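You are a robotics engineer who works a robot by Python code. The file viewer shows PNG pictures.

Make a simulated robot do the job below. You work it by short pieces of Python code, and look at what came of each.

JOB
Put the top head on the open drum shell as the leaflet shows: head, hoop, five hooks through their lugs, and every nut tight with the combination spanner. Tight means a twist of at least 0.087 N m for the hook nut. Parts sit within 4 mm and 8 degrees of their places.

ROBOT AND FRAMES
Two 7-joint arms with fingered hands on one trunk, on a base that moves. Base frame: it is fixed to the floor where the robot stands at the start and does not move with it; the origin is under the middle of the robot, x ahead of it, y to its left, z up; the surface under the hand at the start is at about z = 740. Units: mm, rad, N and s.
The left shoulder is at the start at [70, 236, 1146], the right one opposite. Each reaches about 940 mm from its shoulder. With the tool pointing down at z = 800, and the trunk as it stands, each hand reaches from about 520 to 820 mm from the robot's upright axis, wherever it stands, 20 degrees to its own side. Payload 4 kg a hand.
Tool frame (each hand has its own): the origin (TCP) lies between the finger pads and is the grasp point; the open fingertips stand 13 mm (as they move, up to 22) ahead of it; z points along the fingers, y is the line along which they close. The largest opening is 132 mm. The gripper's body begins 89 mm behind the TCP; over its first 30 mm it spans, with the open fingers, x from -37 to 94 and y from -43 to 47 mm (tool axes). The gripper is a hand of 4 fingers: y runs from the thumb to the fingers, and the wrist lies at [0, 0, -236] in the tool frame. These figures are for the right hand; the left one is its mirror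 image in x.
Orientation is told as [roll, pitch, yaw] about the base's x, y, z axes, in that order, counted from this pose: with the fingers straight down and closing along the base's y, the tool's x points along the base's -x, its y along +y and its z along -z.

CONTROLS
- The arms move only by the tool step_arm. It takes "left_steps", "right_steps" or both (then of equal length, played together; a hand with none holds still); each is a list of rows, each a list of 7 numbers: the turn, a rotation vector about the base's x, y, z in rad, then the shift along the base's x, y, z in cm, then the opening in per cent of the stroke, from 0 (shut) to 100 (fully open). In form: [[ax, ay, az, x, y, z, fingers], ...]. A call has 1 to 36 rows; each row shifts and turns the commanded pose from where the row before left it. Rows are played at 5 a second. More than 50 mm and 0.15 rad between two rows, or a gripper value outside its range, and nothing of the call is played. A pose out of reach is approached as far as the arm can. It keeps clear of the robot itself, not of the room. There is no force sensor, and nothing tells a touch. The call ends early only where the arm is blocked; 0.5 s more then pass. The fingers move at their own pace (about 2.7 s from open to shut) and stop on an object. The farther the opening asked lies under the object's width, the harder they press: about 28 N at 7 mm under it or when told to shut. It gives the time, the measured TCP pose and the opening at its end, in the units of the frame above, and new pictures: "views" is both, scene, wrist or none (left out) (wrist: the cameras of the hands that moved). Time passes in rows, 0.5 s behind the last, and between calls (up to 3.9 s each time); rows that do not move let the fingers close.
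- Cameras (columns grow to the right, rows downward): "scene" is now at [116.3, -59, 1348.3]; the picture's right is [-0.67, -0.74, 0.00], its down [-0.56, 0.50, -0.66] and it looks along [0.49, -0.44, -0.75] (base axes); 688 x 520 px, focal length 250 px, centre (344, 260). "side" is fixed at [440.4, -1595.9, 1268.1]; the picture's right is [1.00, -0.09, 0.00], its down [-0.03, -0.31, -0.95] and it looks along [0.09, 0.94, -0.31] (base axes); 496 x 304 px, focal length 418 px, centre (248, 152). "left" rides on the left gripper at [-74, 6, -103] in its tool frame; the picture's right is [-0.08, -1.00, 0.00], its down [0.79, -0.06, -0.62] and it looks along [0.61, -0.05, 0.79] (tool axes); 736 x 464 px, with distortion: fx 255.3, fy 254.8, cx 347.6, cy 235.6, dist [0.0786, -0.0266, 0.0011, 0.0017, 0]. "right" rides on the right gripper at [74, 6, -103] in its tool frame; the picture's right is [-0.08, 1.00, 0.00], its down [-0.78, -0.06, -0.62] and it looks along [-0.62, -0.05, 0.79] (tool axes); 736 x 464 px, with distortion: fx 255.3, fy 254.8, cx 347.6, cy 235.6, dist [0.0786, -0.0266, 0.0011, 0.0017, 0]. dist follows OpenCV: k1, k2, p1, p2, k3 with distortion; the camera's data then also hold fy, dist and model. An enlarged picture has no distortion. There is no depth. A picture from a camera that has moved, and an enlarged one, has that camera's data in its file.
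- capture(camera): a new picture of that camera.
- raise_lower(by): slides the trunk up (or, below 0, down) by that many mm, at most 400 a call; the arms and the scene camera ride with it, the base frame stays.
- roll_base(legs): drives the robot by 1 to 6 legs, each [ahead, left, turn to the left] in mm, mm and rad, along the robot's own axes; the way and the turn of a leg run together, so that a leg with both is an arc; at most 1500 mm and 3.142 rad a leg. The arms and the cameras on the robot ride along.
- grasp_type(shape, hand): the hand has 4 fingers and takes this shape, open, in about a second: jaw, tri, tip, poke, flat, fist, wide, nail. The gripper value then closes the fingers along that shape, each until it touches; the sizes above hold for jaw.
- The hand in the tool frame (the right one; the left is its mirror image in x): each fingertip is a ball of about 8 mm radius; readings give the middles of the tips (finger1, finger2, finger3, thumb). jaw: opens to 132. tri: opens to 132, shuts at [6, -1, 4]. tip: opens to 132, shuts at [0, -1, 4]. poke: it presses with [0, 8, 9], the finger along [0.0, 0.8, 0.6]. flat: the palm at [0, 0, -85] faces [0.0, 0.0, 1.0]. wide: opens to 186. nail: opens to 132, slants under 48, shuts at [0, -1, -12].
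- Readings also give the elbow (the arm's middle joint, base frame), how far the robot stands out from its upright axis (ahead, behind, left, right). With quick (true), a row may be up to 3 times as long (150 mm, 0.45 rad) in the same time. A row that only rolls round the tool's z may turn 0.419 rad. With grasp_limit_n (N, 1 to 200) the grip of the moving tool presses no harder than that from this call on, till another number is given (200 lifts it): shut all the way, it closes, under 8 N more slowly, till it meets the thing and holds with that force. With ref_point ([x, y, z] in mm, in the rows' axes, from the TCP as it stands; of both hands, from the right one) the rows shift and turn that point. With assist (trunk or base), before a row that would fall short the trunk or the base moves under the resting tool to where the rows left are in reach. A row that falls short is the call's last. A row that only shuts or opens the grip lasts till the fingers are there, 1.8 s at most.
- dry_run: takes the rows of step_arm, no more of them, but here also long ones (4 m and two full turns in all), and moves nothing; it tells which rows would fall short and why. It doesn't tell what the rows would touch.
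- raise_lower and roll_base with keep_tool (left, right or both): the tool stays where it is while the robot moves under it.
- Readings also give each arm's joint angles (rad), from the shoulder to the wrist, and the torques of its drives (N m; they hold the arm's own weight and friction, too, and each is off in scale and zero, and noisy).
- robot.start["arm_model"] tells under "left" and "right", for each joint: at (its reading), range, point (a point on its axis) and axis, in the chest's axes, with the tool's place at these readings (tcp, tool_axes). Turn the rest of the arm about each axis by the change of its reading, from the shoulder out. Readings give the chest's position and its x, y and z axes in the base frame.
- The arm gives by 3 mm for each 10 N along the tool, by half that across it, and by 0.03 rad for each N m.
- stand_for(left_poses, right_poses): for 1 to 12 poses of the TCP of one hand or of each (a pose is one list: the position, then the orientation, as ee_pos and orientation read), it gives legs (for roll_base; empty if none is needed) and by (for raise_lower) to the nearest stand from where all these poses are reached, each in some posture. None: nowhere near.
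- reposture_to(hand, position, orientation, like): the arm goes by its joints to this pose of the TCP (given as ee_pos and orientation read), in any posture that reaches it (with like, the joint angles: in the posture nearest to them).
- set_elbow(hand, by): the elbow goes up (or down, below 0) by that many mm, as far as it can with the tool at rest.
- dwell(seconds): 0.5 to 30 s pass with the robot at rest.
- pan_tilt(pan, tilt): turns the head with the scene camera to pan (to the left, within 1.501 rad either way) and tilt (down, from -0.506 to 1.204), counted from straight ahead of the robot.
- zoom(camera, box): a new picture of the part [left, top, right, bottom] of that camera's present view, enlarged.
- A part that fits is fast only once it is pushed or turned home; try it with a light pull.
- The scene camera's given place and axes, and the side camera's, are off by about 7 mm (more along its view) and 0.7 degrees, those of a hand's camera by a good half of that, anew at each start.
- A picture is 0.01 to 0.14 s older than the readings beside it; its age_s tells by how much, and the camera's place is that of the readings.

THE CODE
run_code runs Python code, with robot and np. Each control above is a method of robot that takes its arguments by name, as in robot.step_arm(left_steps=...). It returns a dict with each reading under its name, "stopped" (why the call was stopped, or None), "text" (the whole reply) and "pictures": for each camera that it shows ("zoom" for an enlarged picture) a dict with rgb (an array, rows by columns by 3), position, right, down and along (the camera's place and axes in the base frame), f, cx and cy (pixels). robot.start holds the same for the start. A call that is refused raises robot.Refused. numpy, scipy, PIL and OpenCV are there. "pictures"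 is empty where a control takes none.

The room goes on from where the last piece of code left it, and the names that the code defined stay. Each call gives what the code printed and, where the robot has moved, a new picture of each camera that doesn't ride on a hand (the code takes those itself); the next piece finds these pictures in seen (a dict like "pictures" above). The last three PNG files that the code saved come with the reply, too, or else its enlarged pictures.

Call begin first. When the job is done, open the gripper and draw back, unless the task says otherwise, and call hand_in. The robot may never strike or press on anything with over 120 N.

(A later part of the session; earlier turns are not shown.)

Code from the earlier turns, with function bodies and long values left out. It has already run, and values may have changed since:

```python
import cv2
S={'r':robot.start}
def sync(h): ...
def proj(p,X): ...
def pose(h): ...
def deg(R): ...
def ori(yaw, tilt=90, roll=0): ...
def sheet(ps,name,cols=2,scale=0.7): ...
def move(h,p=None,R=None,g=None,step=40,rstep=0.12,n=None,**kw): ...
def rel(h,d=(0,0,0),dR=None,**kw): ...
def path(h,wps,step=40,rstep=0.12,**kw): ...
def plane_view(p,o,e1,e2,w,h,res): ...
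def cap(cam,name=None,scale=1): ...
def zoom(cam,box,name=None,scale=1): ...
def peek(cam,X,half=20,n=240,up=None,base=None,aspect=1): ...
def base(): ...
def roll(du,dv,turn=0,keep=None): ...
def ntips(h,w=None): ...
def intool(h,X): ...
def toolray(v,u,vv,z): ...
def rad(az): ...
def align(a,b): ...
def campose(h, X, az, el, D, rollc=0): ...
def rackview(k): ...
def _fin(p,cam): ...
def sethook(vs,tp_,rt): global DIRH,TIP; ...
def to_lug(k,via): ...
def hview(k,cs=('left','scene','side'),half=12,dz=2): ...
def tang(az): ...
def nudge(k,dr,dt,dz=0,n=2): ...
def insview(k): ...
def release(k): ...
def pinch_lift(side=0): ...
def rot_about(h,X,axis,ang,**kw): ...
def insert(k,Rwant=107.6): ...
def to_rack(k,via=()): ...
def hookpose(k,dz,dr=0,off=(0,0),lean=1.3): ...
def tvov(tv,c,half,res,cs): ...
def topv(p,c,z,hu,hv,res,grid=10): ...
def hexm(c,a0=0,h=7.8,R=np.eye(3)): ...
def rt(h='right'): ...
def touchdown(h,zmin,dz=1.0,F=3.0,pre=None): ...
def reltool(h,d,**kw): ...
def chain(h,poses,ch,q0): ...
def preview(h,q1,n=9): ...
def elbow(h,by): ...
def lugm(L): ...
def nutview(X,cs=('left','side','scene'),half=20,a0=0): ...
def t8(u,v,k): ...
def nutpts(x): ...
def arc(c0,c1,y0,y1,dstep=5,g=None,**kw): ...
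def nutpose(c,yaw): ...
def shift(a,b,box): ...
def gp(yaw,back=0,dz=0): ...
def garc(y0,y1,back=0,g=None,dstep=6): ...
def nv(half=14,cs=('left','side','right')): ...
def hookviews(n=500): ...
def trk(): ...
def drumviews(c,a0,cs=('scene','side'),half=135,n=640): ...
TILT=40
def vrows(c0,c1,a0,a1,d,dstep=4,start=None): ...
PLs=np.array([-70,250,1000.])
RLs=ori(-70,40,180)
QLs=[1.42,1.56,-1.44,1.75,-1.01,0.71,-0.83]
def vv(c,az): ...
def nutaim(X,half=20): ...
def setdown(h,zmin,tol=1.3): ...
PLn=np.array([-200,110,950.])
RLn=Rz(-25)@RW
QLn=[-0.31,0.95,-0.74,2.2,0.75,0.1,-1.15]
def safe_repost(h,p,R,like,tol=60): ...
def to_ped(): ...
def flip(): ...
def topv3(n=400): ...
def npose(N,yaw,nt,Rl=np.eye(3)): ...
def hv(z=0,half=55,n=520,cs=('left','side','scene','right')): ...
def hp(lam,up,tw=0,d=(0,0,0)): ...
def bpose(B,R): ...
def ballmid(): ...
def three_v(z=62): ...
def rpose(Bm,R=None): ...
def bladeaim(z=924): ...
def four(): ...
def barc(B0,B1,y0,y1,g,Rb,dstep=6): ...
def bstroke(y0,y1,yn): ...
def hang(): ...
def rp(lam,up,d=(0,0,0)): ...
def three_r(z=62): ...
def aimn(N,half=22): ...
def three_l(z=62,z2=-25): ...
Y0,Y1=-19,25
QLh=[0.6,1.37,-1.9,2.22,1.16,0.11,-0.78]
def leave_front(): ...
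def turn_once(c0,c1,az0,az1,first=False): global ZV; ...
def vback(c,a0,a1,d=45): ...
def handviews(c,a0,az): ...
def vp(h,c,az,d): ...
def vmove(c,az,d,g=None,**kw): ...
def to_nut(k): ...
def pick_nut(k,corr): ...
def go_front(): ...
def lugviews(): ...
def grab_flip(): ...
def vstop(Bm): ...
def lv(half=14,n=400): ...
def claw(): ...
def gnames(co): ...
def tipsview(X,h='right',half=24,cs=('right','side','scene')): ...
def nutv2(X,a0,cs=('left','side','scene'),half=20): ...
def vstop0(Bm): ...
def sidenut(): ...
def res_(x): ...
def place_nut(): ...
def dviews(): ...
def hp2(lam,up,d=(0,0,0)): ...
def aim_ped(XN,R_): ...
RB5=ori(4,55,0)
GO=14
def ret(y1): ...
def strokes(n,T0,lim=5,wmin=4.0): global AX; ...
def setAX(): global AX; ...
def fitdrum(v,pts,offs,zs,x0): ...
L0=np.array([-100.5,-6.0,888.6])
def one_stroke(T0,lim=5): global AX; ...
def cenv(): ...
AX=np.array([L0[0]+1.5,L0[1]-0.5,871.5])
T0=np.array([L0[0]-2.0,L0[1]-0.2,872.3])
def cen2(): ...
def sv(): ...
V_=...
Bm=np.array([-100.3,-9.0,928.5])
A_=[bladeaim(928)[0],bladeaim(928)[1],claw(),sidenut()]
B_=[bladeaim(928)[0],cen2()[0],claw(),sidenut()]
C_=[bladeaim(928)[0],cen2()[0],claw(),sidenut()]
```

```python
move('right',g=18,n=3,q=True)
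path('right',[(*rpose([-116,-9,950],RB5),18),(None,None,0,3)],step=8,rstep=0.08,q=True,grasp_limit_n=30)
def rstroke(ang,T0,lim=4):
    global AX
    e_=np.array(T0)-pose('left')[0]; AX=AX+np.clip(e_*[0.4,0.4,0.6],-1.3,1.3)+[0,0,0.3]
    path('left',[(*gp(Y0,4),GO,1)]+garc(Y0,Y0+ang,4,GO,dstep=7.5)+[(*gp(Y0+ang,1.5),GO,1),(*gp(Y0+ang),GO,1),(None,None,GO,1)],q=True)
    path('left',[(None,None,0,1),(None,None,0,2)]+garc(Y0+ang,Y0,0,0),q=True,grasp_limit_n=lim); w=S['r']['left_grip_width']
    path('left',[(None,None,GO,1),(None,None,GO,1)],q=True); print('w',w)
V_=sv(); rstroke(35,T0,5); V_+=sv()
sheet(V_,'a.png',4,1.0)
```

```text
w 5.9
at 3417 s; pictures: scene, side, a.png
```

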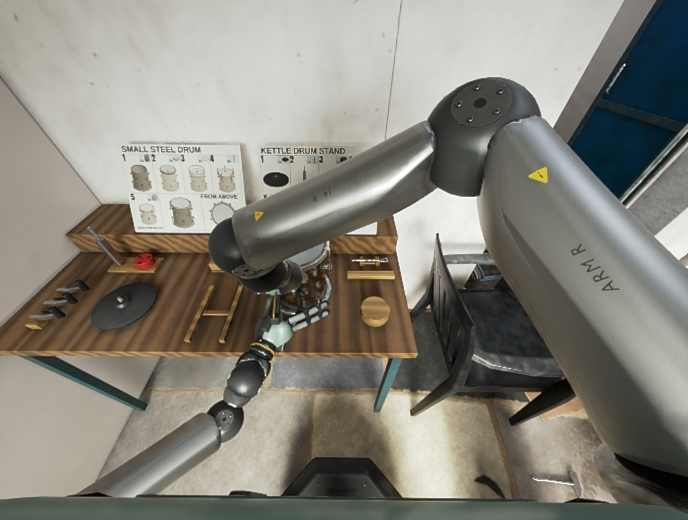

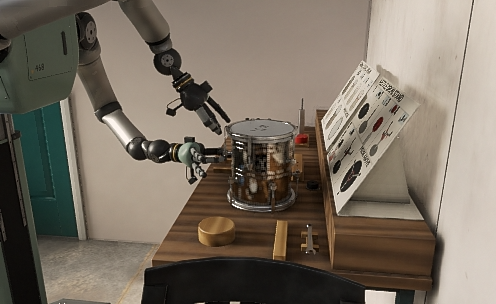

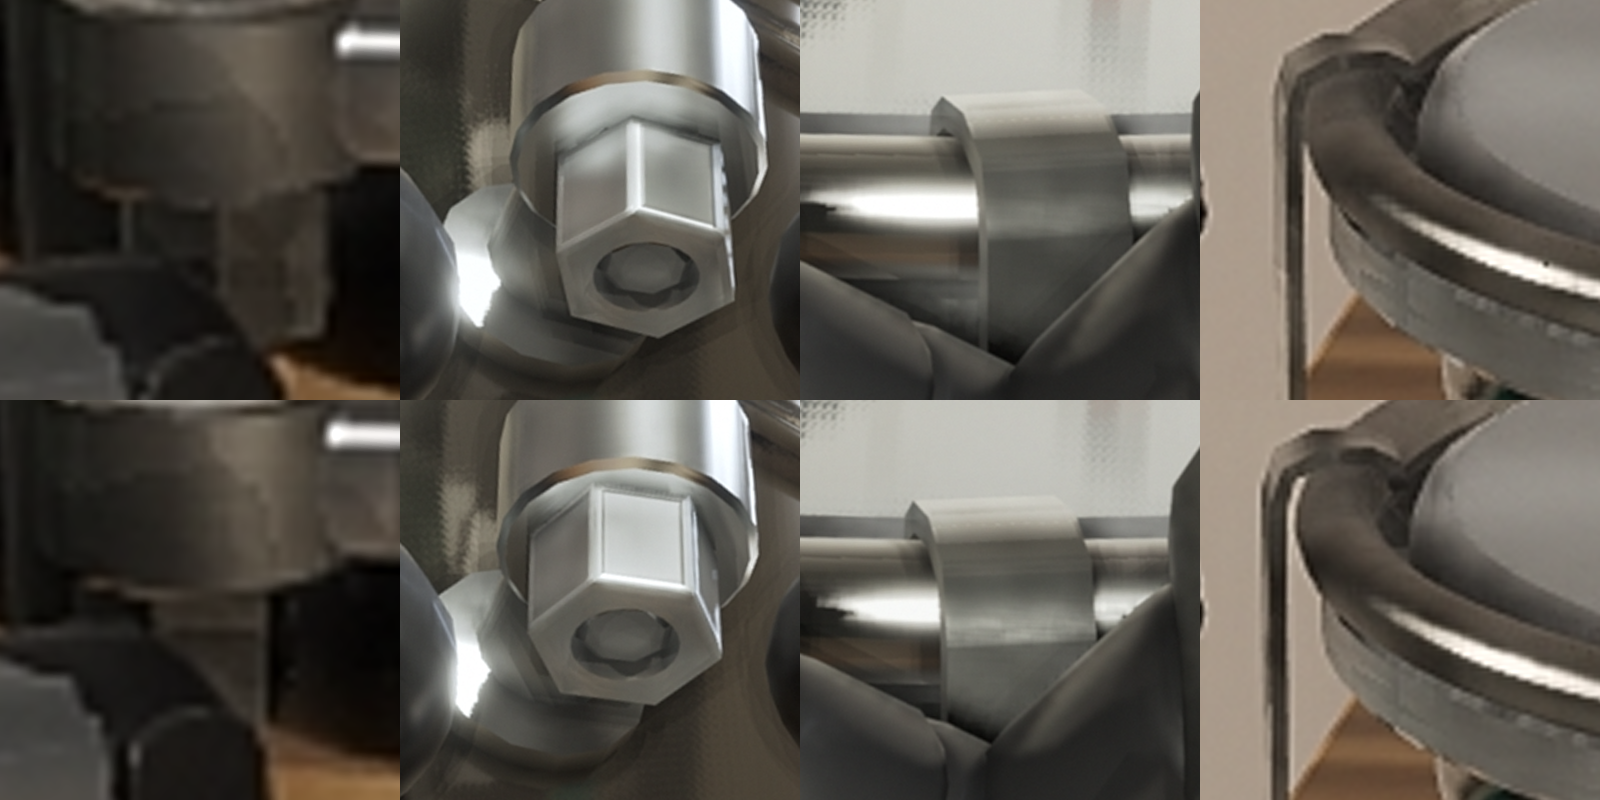

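```python
V_=[]
for u_ in (-111.5,-110):
    path('right',[(*rpose([u_,-9.5,952],RB5),0,2)]); V_+=sv()
sheet(V_,'a.png',4,1.0)
```

```text
right pos [-117.1   -9.6  956.6] rpy [ -0.2 -35.2   4.3] w 0.0 | err [-3.  -0.9  1. ] [-0.2 -0.2  0.1] g 0 q [ 1.98 -0.24 -1.97  1.67 -1.2  -0.24  1.84] t 3417.5
right pos [-116.1   -9.8  954.8] rpy [ -0.2 -35.2   4.3] w 0.0 | err [-3.5 -1.1 -0.8] [-0.2 -0.2  0.1] g 0 q [ 1.98 -0.24 -1.97  1.66 -1.2  -0.24  1.83] t 3418.3
at 3418 s; pictures: scene, side, a.png
```

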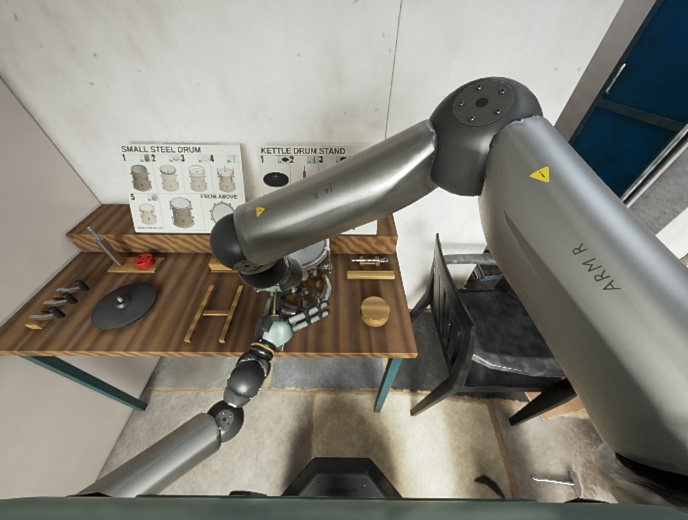

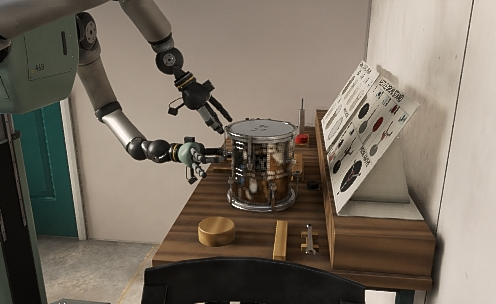

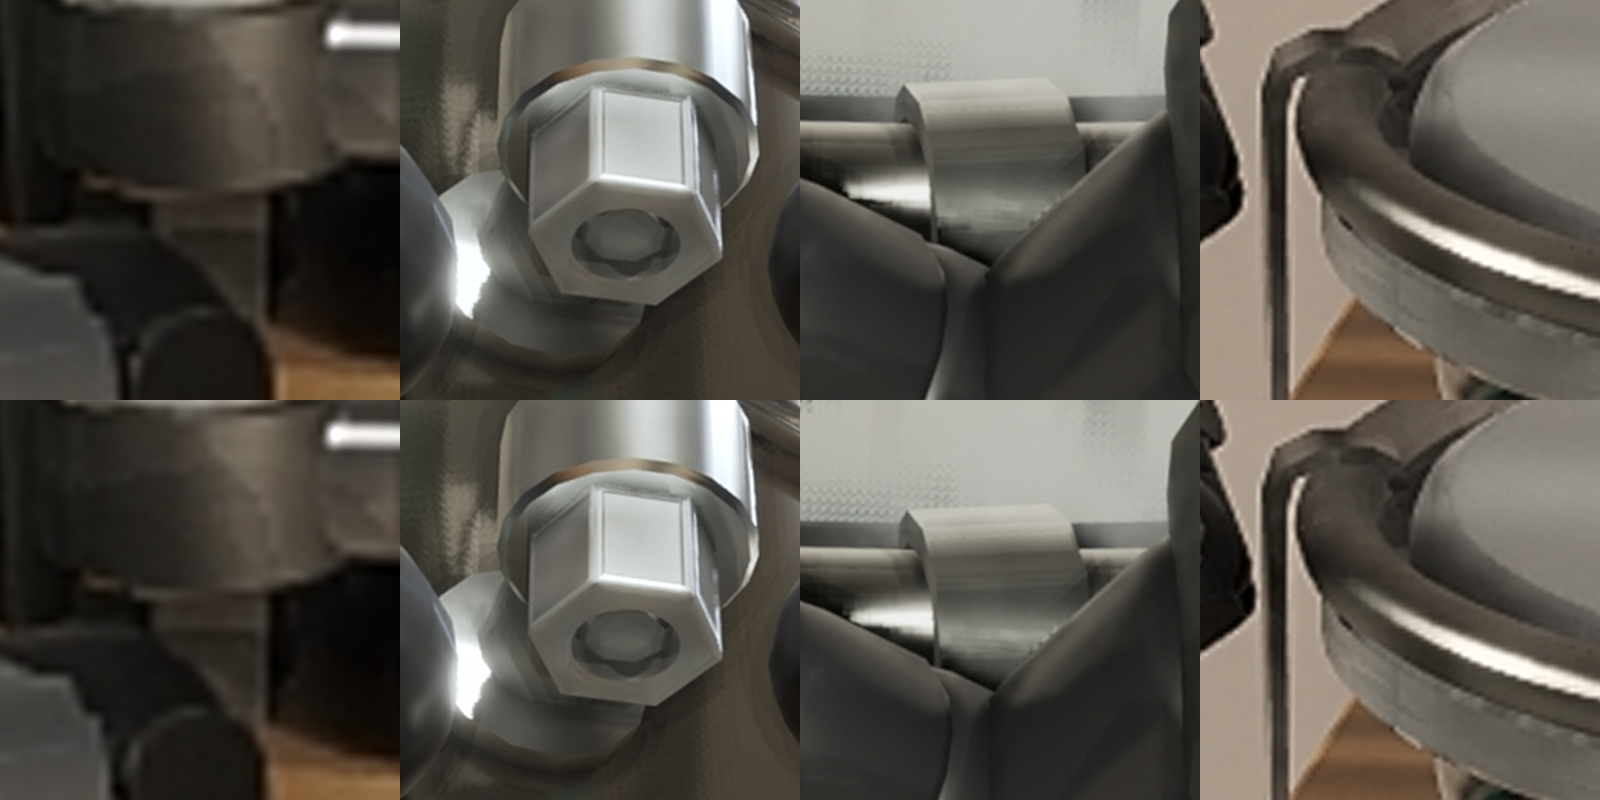

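```python
V_=[]
for d_ in (1.8,1.2):
    rel('right',[d_,0,0],n=2); V_+=sv()
sheet(V_,'a.png',4,1.0)
```

```text
right pos [-114.7   -8.1  956.3] rpy [ -0.2 -35.2   4.3] w 0.0 | err [-3.9  0.6  0.7] [-0.2 -0.2  0.1] g 0 q [ 1.98 -0.24 -1.97  1.66 -1.2  -0.24  1.83] t 3418.9
right pos [-113.5   -9.9  955.7] rpy [ -0.2 -35.1   4.1] w 0.0 | err [-3.9 -1.2  0.1] [-0.2 -0.1 -0. ] g 0 q [ 1.98 -0.23 -1.97  1.65 -1.2  -0.24  1.82] t 3419.8
at 3420 s; pictures: scene, side, a.png
```

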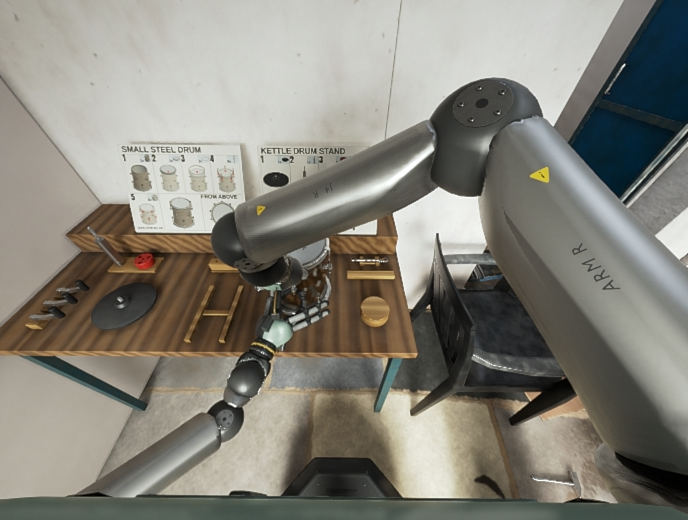

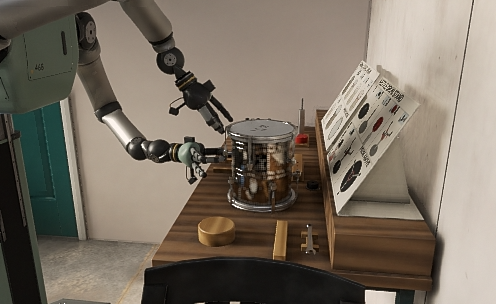

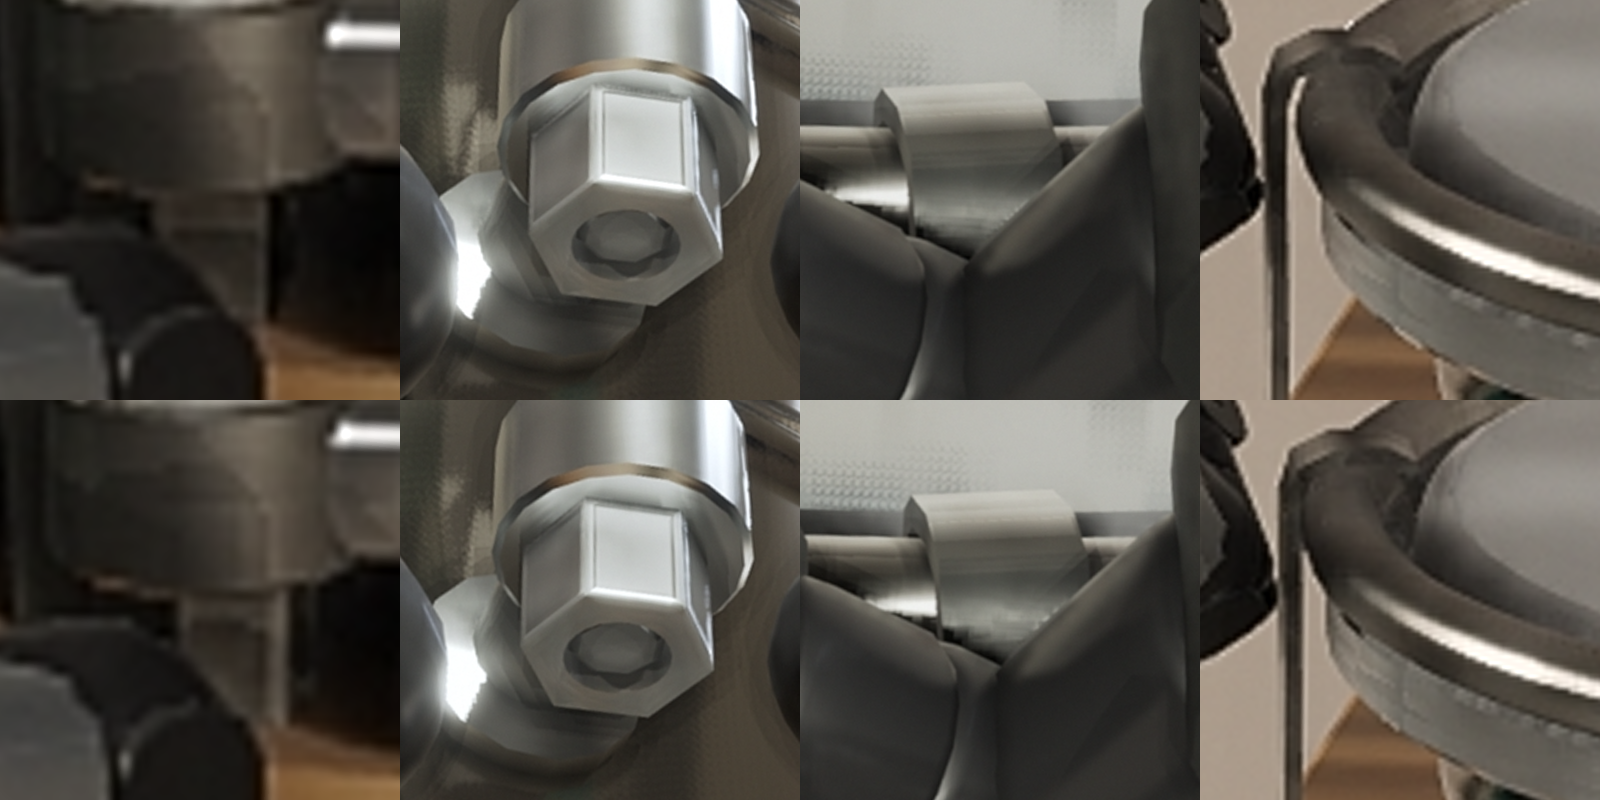

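```python
T0=np.array([L0[0]-2.7,L0[1]+0.3,872.3])
rstroke(25,T0,5); V_=sv()
strokes(1,T0,lim=3,wmin=2); V_+=sv()
strokes(1,T0,lim=3,wmin=2); V_+=sv()
sheet(V_,'a.png',4,1.0)
```

```text
w 4.9
w [3.8] zend [873.8] mean e [-1.2  1.6 -2.2] AX [-99.5  -7.4 886.7]
w [6.3] zend [874.1] mean e [-0.   0.2  1.7] AX [-99.6  -7.3 888. ]
at 3441 s; pictures: scene, side, a.png
```

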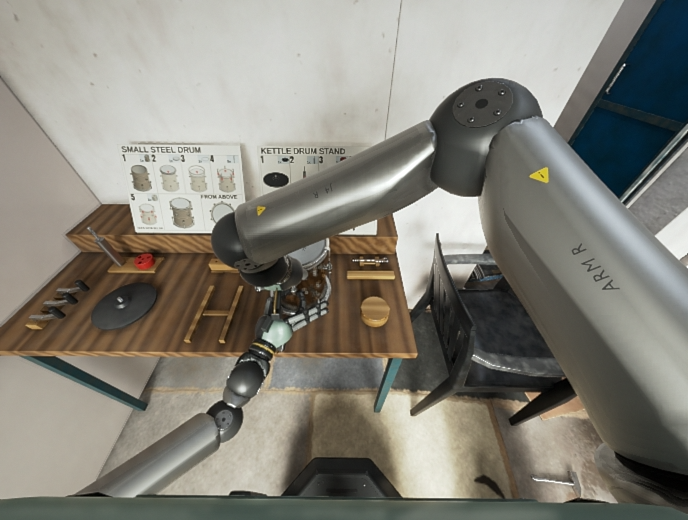

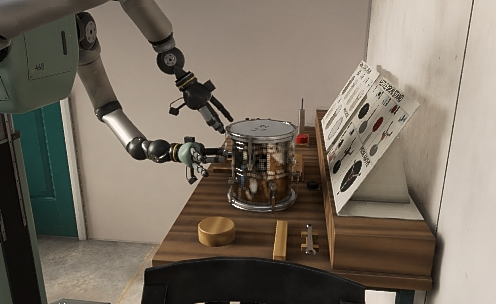

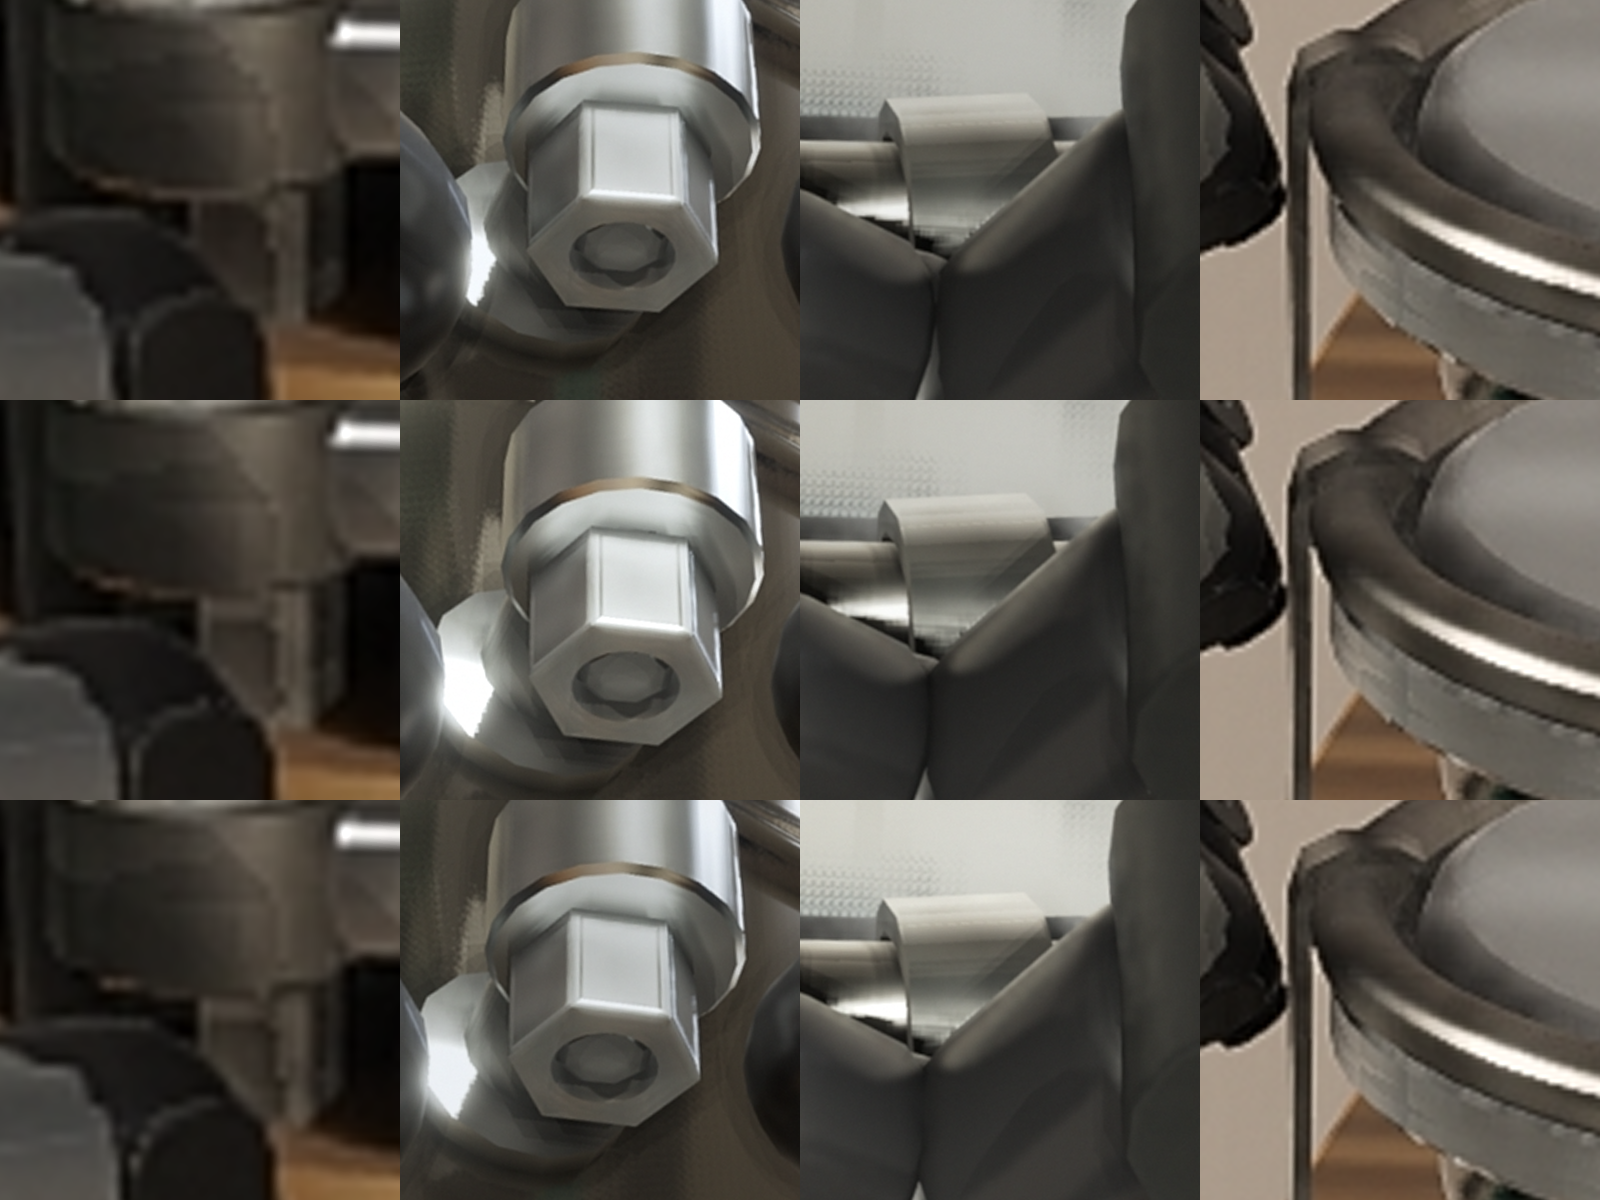

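```python
sync('right'); reltool('right',[0,0,-15],step=8,q=True)
move('right',*rpose([-75,-6,992],ori(4,72,0)),g=45,step=15,rstep=0.08)
def clawtop(az=None,c=None,cam='right',name=None,half=14):
    az=AZ if az is None else az; c=CC if c is None else c
    X=np.r_[c,964.4]+rad(az)*99.5
    b=cap(cam); uv=proj(b,np.array([X+[dx,dy,0] for dx in (-half*1.5,half*1.5) for dy in (-half*1.5,half*1.5)])); lo=uv.min(0);hi=uv.max(0); cc=(lo+hi)/2; H,W=b['rgb'].shape[:2]; hw=np.maximum((hi-lo)/2,[W/12,H/12])
    z=zoom(cam,[*np.maximum(cc-hw,0),*np.minimum(cc+hw,[W,H])])
    r_=-rad(az); t_=np.cross(r_,[0,0,1.]); res=2*half/560
    im,_=plane_view(z,X+r_*half-t_*half,t_,-r_,560,560,res); im=im.copy()
    for k in range(0,560,40):
        for j in range(0,560,40): cv2.circle(im,(k,j),1,(0,255,0),-1)
    return im
AZ=184.3; CC=np.array([5.8,2.0])
sheet([clawtop(),peek('side',L0+[0,0,30],55,560),peek('left',L0+[0,0,-10],16,560)],'a.png',3,1.0)
```

```text
right pos [-73.8  -7.3 996.5] rpy [  0.1 -17.6   4.1] w 58.9 | err [ 2.6 -2.2  0.3] [0.  0.4 0.1] g 45 q [ 1.98 -0.21 -1.91  1.27 -1.23  0.2   1.44] t 3442.6
at 3443 s; pictures: scene, side, a.png
```

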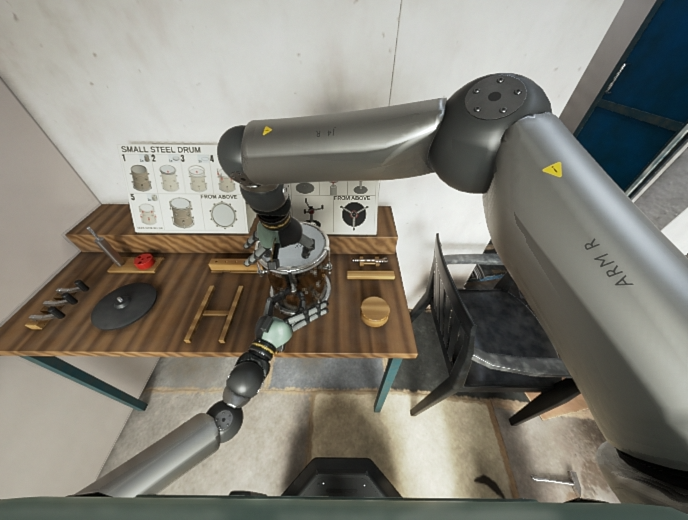

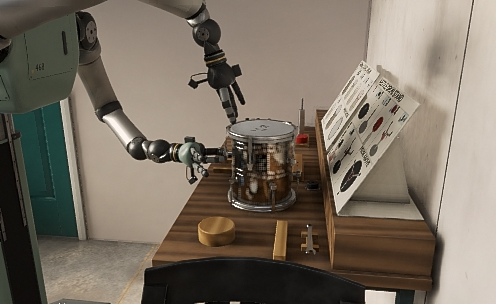

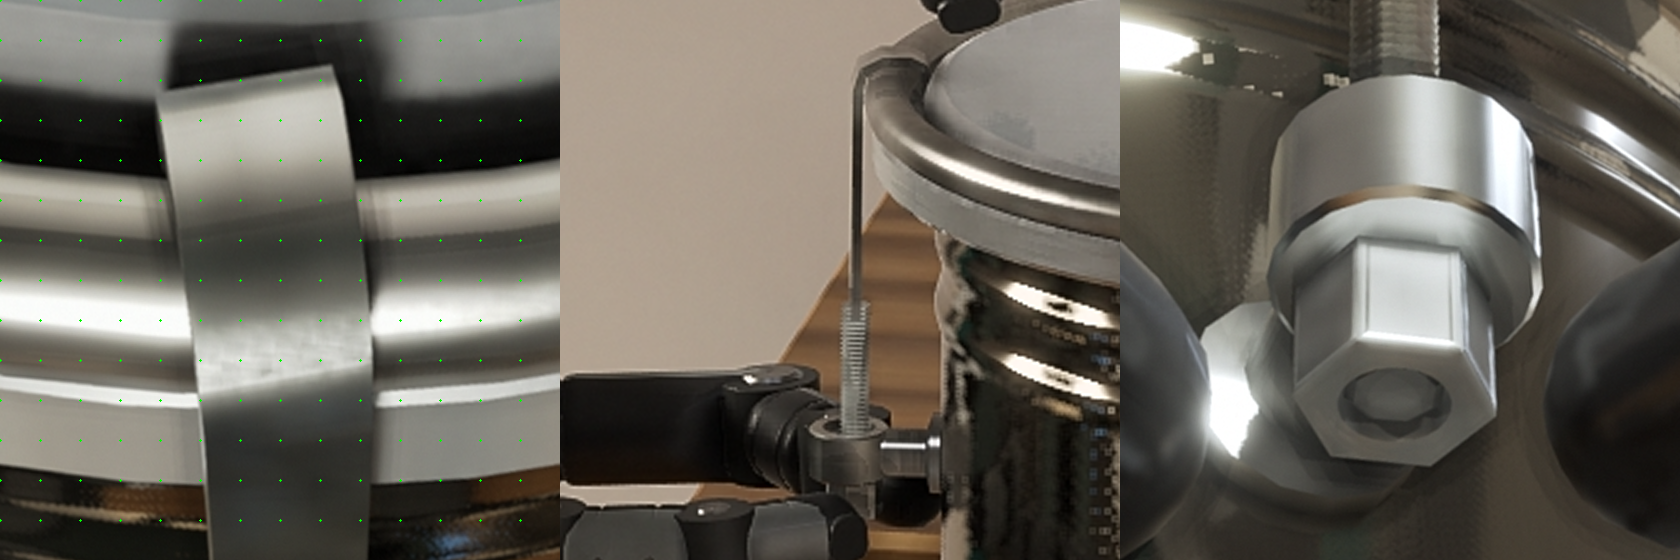

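```python
T0=np.array([L0[0]-2.7,L0[1]+0.3,871.5])
def ln(): return peek('left',L0+[1,0,-13],12,560)
rstroke(35,T0,5); V_=[clawtop(),ln(),peek('side',L0+[0,0,-10],16,560)]
sheet(V_,'a.png',3,0.8)
```

```text
w 4.2
at 3449 s; pictures: scene, side, a.png
```

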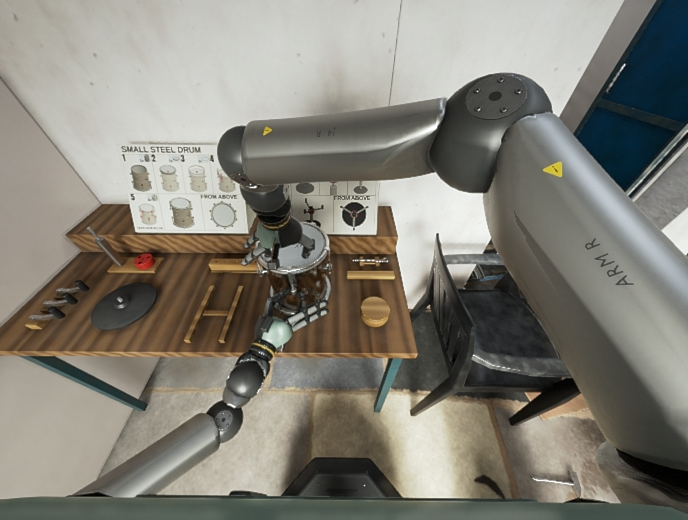

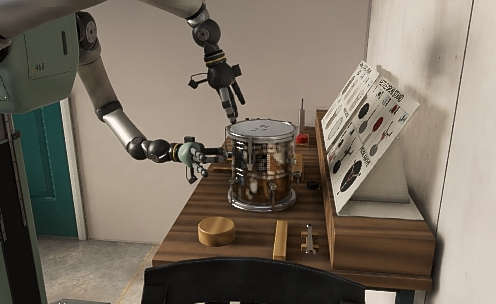

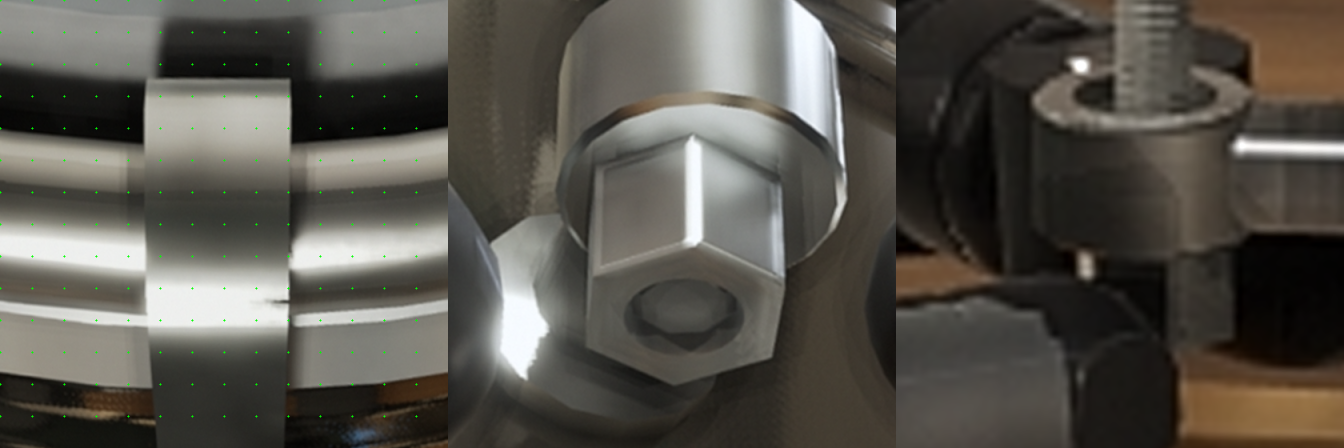

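```python
def vnear(Bm):
    Bm=np.array(Bm,float); sync('right')
    path('right',[(*rpose([-122,Bm[1],992],ori(AZ-180,55,0)),10),(*rpose(Bm+[-8,0,3],ori(AZ-180,55,0)),0),(None,None,0,2)],step=15,rstep=0.08,q=True,grasp_limit_n=30)
    sync('right'); path('right',[(*rpose(Bm,ori(AZ-180,55,0)),0,3)])
def vviews(): return [peek('side',L0+[0,0,64],14,560),peek('right',L0+[2,0,68],14,560)]
vnear([-112,-8.8,953]); sheet(vviews(),'a.png',2,0.8)
```

```text
right pos [-114.1   -7.   958.1] rpy [ -0.5 -34.7   4.3] w 0.0 | err [0.5 1.  1.5] [-0.4  0.2 -0.3] g 0 q [ 1.99 -0.24 -1.97  1.65 -1.19 -0.22  1.82] t 3452.7
at 3453 s; pictures: scene, side, a.png
```

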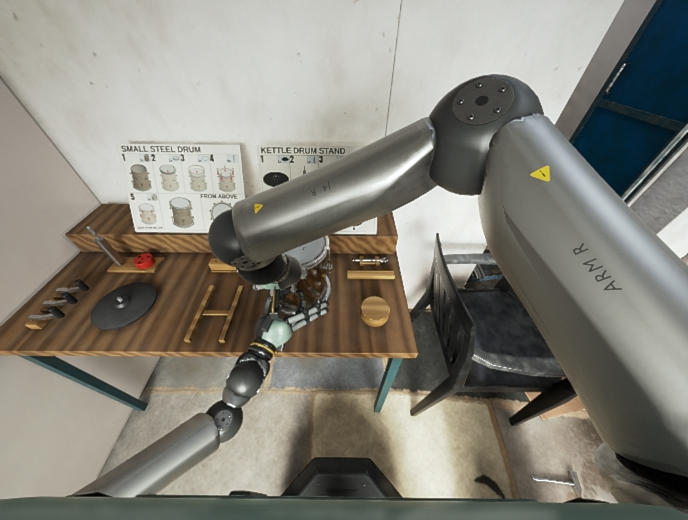

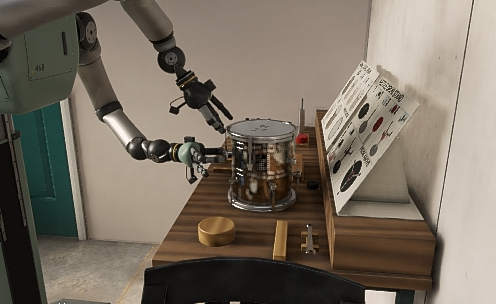

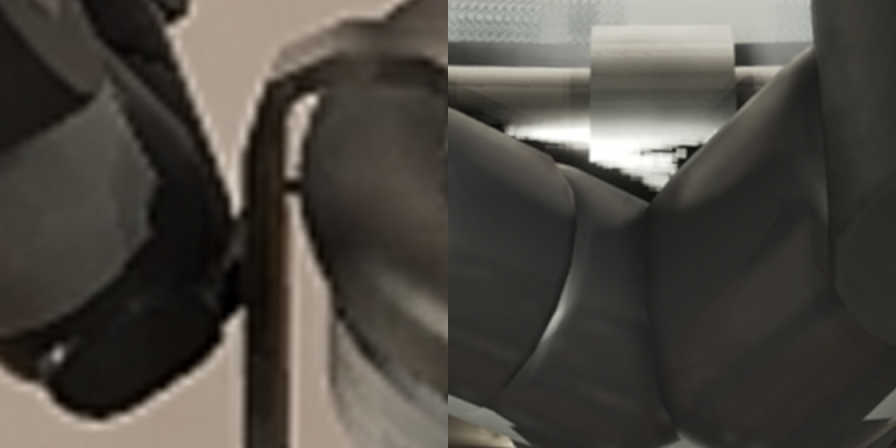

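```python
rel('right',[2.0,-0.5,0],n=2,q=True); V_=vviews()+[ln()]
strokes(1,T0,lim=3,wmin=2); V_+=vviews()+[ln()]
strokes(1,T0,lim=3,wmin=2); V_+=vviews()+[ln()]
sheet(V_,'a.png',3,0.7)
```

```text
w [4.1] zend [872.6] mean e [-0.2  0.2  0. ] AX [-99.8  -7.6 888.4]
w [6.2] zend [871.6] mean e [ 1.5 -1.5 -0.2] AX [-99.2  -8.2 888.6]
at 3467 s; pictures: scene, side, a.png
```

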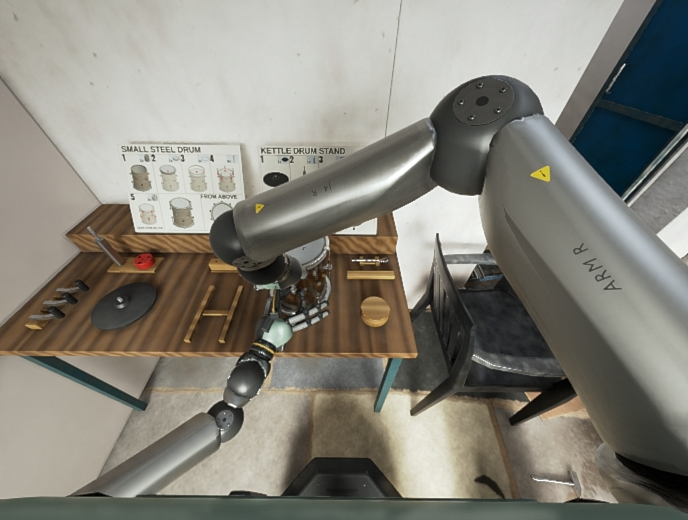

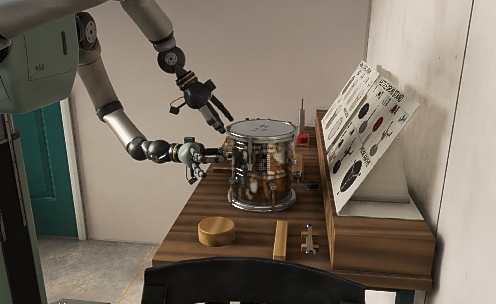

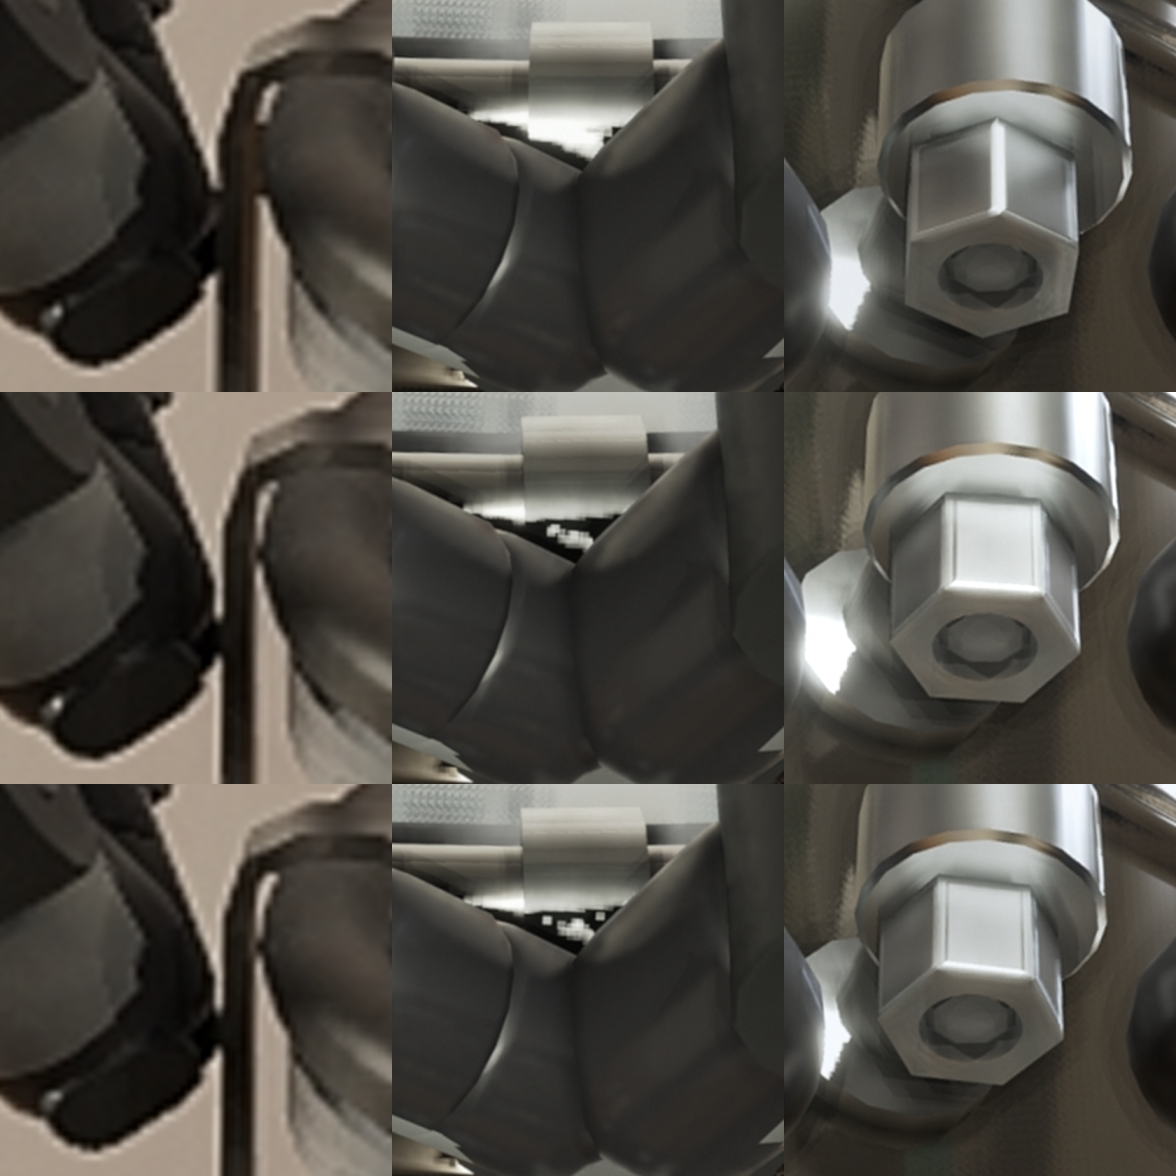

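```python
V_=[]
for k_ in range(2): strokes(1,T0,lim=4,wmin=2); V_+=[ln()]
def vtop():
    sync('right'); reltool('right',[0,0,-15],step=8,q=True); move('right',*rpose([L0[0]+25,L0[1],992],ori(AZ-180,72,0)),g=45,step=15,rstep=0.08,q=True)
vtop(); sheet(V_+[clawtop(),peek('side',L0+[0,0,30],55,560)],'a.png',4,0.8)
```

```text
w [2.5] zend [870.6] mean e [-0.9 -0.3 -2.1] AX [-99.5  -8.3 887.7]
w [3.4] zend [871.4] mean e [-1.5 -0.6  1.7] AX [-100.1   -8.6  889. ]
at 3484 s; pictures: scene, side, a.png
```

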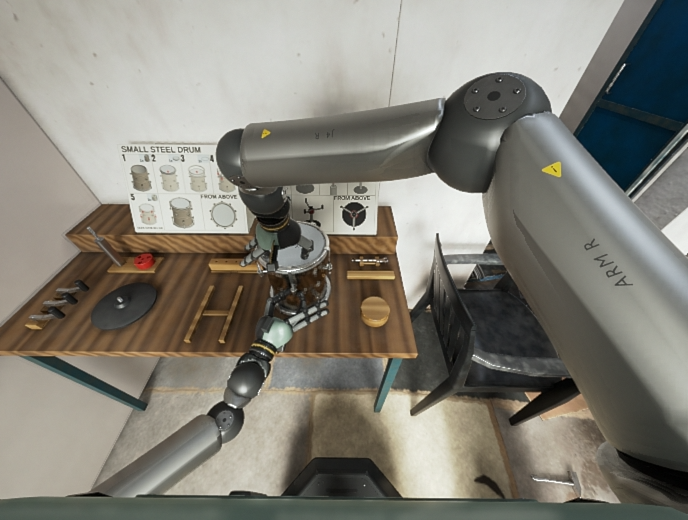

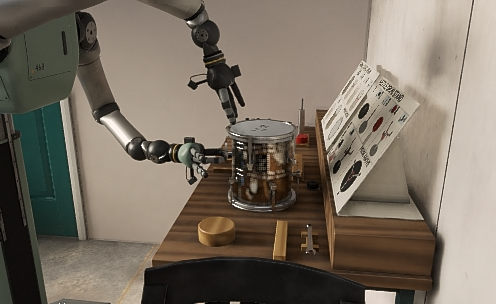

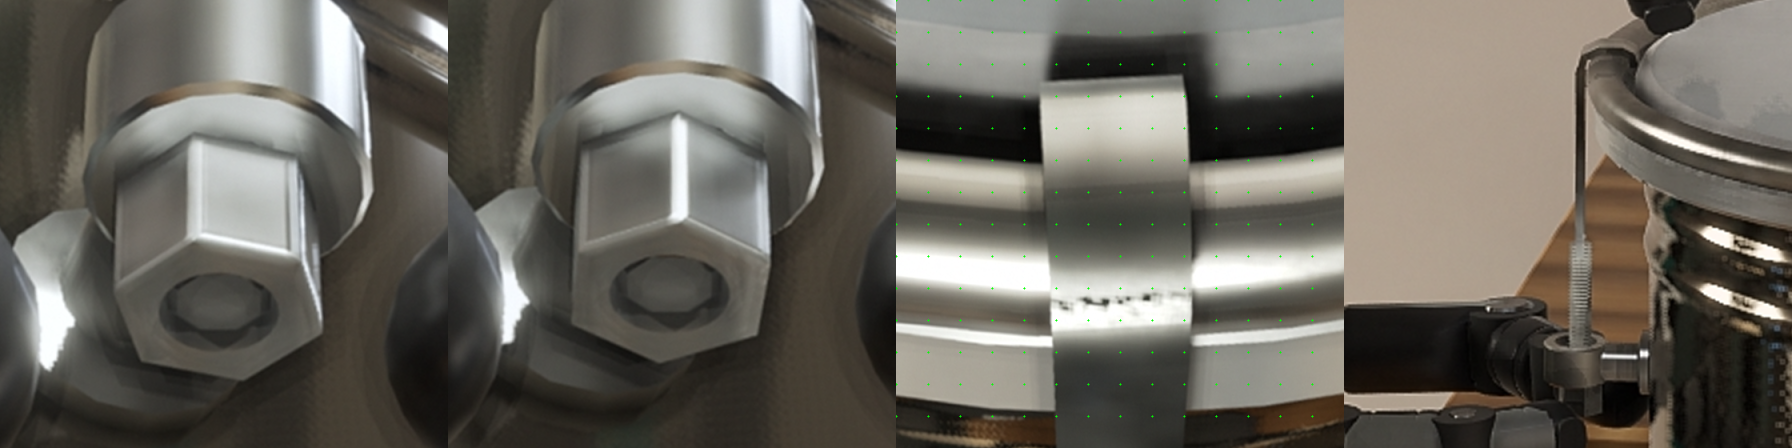

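```python
import linecache,re
ks=sorted([k for k in linecache.cache if re.fullmatch(r'<?code\d+>?',str(k))],key=lambda k:int(re.findall(r'\d+',k)[0]))
hit=[k for k in ks if any('turn_once(' in l for l in linecache.cache[k][2])]
print(len(ks),hit)
i0=ks.index(hit[-2])
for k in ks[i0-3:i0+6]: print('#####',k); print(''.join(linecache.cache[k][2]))
print(PLs,deg(RLs),QLs,PLn,deg(RLn),QLn,QLh,TILT)
```

```text
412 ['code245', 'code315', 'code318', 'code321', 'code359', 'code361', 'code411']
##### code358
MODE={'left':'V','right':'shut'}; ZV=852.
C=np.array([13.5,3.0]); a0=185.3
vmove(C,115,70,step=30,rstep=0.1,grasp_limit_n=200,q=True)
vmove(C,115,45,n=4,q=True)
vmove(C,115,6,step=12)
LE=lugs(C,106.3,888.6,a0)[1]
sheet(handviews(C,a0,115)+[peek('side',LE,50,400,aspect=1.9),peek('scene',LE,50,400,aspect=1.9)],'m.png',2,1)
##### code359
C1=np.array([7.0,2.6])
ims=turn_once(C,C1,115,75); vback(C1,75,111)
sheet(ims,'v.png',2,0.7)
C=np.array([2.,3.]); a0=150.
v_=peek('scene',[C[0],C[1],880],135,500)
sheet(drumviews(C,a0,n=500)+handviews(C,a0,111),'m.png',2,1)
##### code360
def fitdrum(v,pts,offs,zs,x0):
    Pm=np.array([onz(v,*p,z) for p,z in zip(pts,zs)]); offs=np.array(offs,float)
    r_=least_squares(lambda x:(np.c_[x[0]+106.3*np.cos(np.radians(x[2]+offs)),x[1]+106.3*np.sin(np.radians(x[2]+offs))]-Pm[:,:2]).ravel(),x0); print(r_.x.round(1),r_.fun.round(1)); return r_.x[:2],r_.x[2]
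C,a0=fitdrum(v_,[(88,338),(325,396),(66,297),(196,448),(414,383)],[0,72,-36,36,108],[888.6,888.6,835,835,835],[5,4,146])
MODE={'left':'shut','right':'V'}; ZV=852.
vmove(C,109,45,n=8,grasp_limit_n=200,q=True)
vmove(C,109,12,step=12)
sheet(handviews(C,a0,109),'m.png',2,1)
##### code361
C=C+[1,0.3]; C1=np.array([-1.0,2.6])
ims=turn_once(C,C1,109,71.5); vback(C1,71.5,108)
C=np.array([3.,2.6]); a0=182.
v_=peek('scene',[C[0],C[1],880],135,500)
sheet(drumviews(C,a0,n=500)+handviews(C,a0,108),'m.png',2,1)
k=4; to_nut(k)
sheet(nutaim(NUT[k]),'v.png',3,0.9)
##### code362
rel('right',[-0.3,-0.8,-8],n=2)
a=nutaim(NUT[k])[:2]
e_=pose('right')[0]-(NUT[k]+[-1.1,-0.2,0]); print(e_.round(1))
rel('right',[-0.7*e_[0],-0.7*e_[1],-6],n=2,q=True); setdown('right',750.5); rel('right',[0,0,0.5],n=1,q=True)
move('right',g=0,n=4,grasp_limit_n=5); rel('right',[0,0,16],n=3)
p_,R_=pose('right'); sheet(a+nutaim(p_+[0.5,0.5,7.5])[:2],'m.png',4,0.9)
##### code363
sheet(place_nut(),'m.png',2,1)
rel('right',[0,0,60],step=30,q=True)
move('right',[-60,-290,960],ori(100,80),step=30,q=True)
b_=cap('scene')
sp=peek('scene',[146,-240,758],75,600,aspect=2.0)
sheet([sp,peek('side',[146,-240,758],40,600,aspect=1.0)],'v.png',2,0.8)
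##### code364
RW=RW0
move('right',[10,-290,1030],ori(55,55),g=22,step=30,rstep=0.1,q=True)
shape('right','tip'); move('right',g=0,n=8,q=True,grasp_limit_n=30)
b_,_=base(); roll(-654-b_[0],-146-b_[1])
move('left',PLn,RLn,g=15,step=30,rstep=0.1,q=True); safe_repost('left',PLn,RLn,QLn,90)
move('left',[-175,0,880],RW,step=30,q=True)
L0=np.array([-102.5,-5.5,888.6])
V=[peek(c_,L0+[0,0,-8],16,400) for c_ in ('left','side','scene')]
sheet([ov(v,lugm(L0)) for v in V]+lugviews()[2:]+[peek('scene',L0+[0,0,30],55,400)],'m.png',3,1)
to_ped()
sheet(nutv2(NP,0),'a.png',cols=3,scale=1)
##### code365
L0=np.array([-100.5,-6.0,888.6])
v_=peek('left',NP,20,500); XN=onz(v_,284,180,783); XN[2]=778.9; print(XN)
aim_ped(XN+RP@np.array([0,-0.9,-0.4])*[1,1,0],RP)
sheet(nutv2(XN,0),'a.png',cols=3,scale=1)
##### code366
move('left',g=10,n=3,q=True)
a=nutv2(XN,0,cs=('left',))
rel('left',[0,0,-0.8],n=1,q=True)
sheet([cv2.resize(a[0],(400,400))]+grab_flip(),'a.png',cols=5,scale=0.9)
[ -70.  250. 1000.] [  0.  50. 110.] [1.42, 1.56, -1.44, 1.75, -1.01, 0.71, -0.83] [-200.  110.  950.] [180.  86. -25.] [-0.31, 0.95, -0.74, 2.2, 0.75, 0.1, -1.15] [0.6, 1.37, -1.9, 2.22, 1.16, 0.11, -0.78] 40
at 3484 s; pictures: none, as the robot has not moved
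```

```python
sync('left'); sync('right')
reltool('left',[0,0,-45],step=15,q=True)
def leave2():
    path('right',[([-130,-20,1020],ori(10,60,0),22),([-130,-230,1000],ori(50,52,0),31)],step=30,rstep=0.1,q=True)
    move('left',PLn,RLn,g=31,step=30,q=True)
    safe_repost('left',PLn,RLn,QLh,90)
    move('left',PLs+[-97,-10,0],RLs,step=30,rstep=0.1,q=True)
    b,_=base(); roll(-556-b[0],-134-b[1])
    safe_repost('left',PLs,RLs,QLs,90)
leave2()
C=np.array([5.8,2.0]); a0=184.3
v_=peek('scene',[C[0],C[1],880],135,500)
sheet(drumviews(C,a0,n=500),'a.png',2,1)
```

```text
q [ 0.06  1.37 -1.26  2.24  1.01  0.12 -0.81] e 0.0 dev 11
left pos [-199.8  109.7  950.6] rpy [-179.5   86.2  -24.8] w 38.7 | err [ 0.2 -0.3  0.6] [ 0.1  0.1 -0.4] g 31 q [-0.02  1.37 -1.18  2.24  1.    0.13 -0.81] t 3491.1
base (array([-557.458, -138.092]), np.float64(0.14323944878270595))
left pos [-68.7 247.2 997.9] rpy [  0.3  50.1 110.3] w 38.7 | err [0. 0. 0.] [0. 0. 0.] g 31 q [-0.13  1.94 -0.3   1.82 -0.29  0.86 -0.5 ] t 3495.6
right pos [ -30.2 -224.2 1000.5] rpy [ -0.2 -37.9  50.1] w 40.7 | err [0. 0. 0.] [0. 0. 0.] g 31 q [ 2.05  0.88 -2.06  2.23 -0.7  -0.12  0.44] t 3495.6
q [ 1.24  1.56 -1.25  1.75 -1.03  0.72 -0.83] e 0.0 dev 43
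left pos [-71.1 250.3 999.5] rpy [ -0.2  50.  109.9] w 38.7 | err [-1.1  0.3 -0.5] [ 0.1 -0.1  0.1] g 31 q [ 0.85  1.58 -0.85  1.76 -1.02  0.72 -0.83] t 3498.9
at 3499 s; pictures: scene, side, a.png
```

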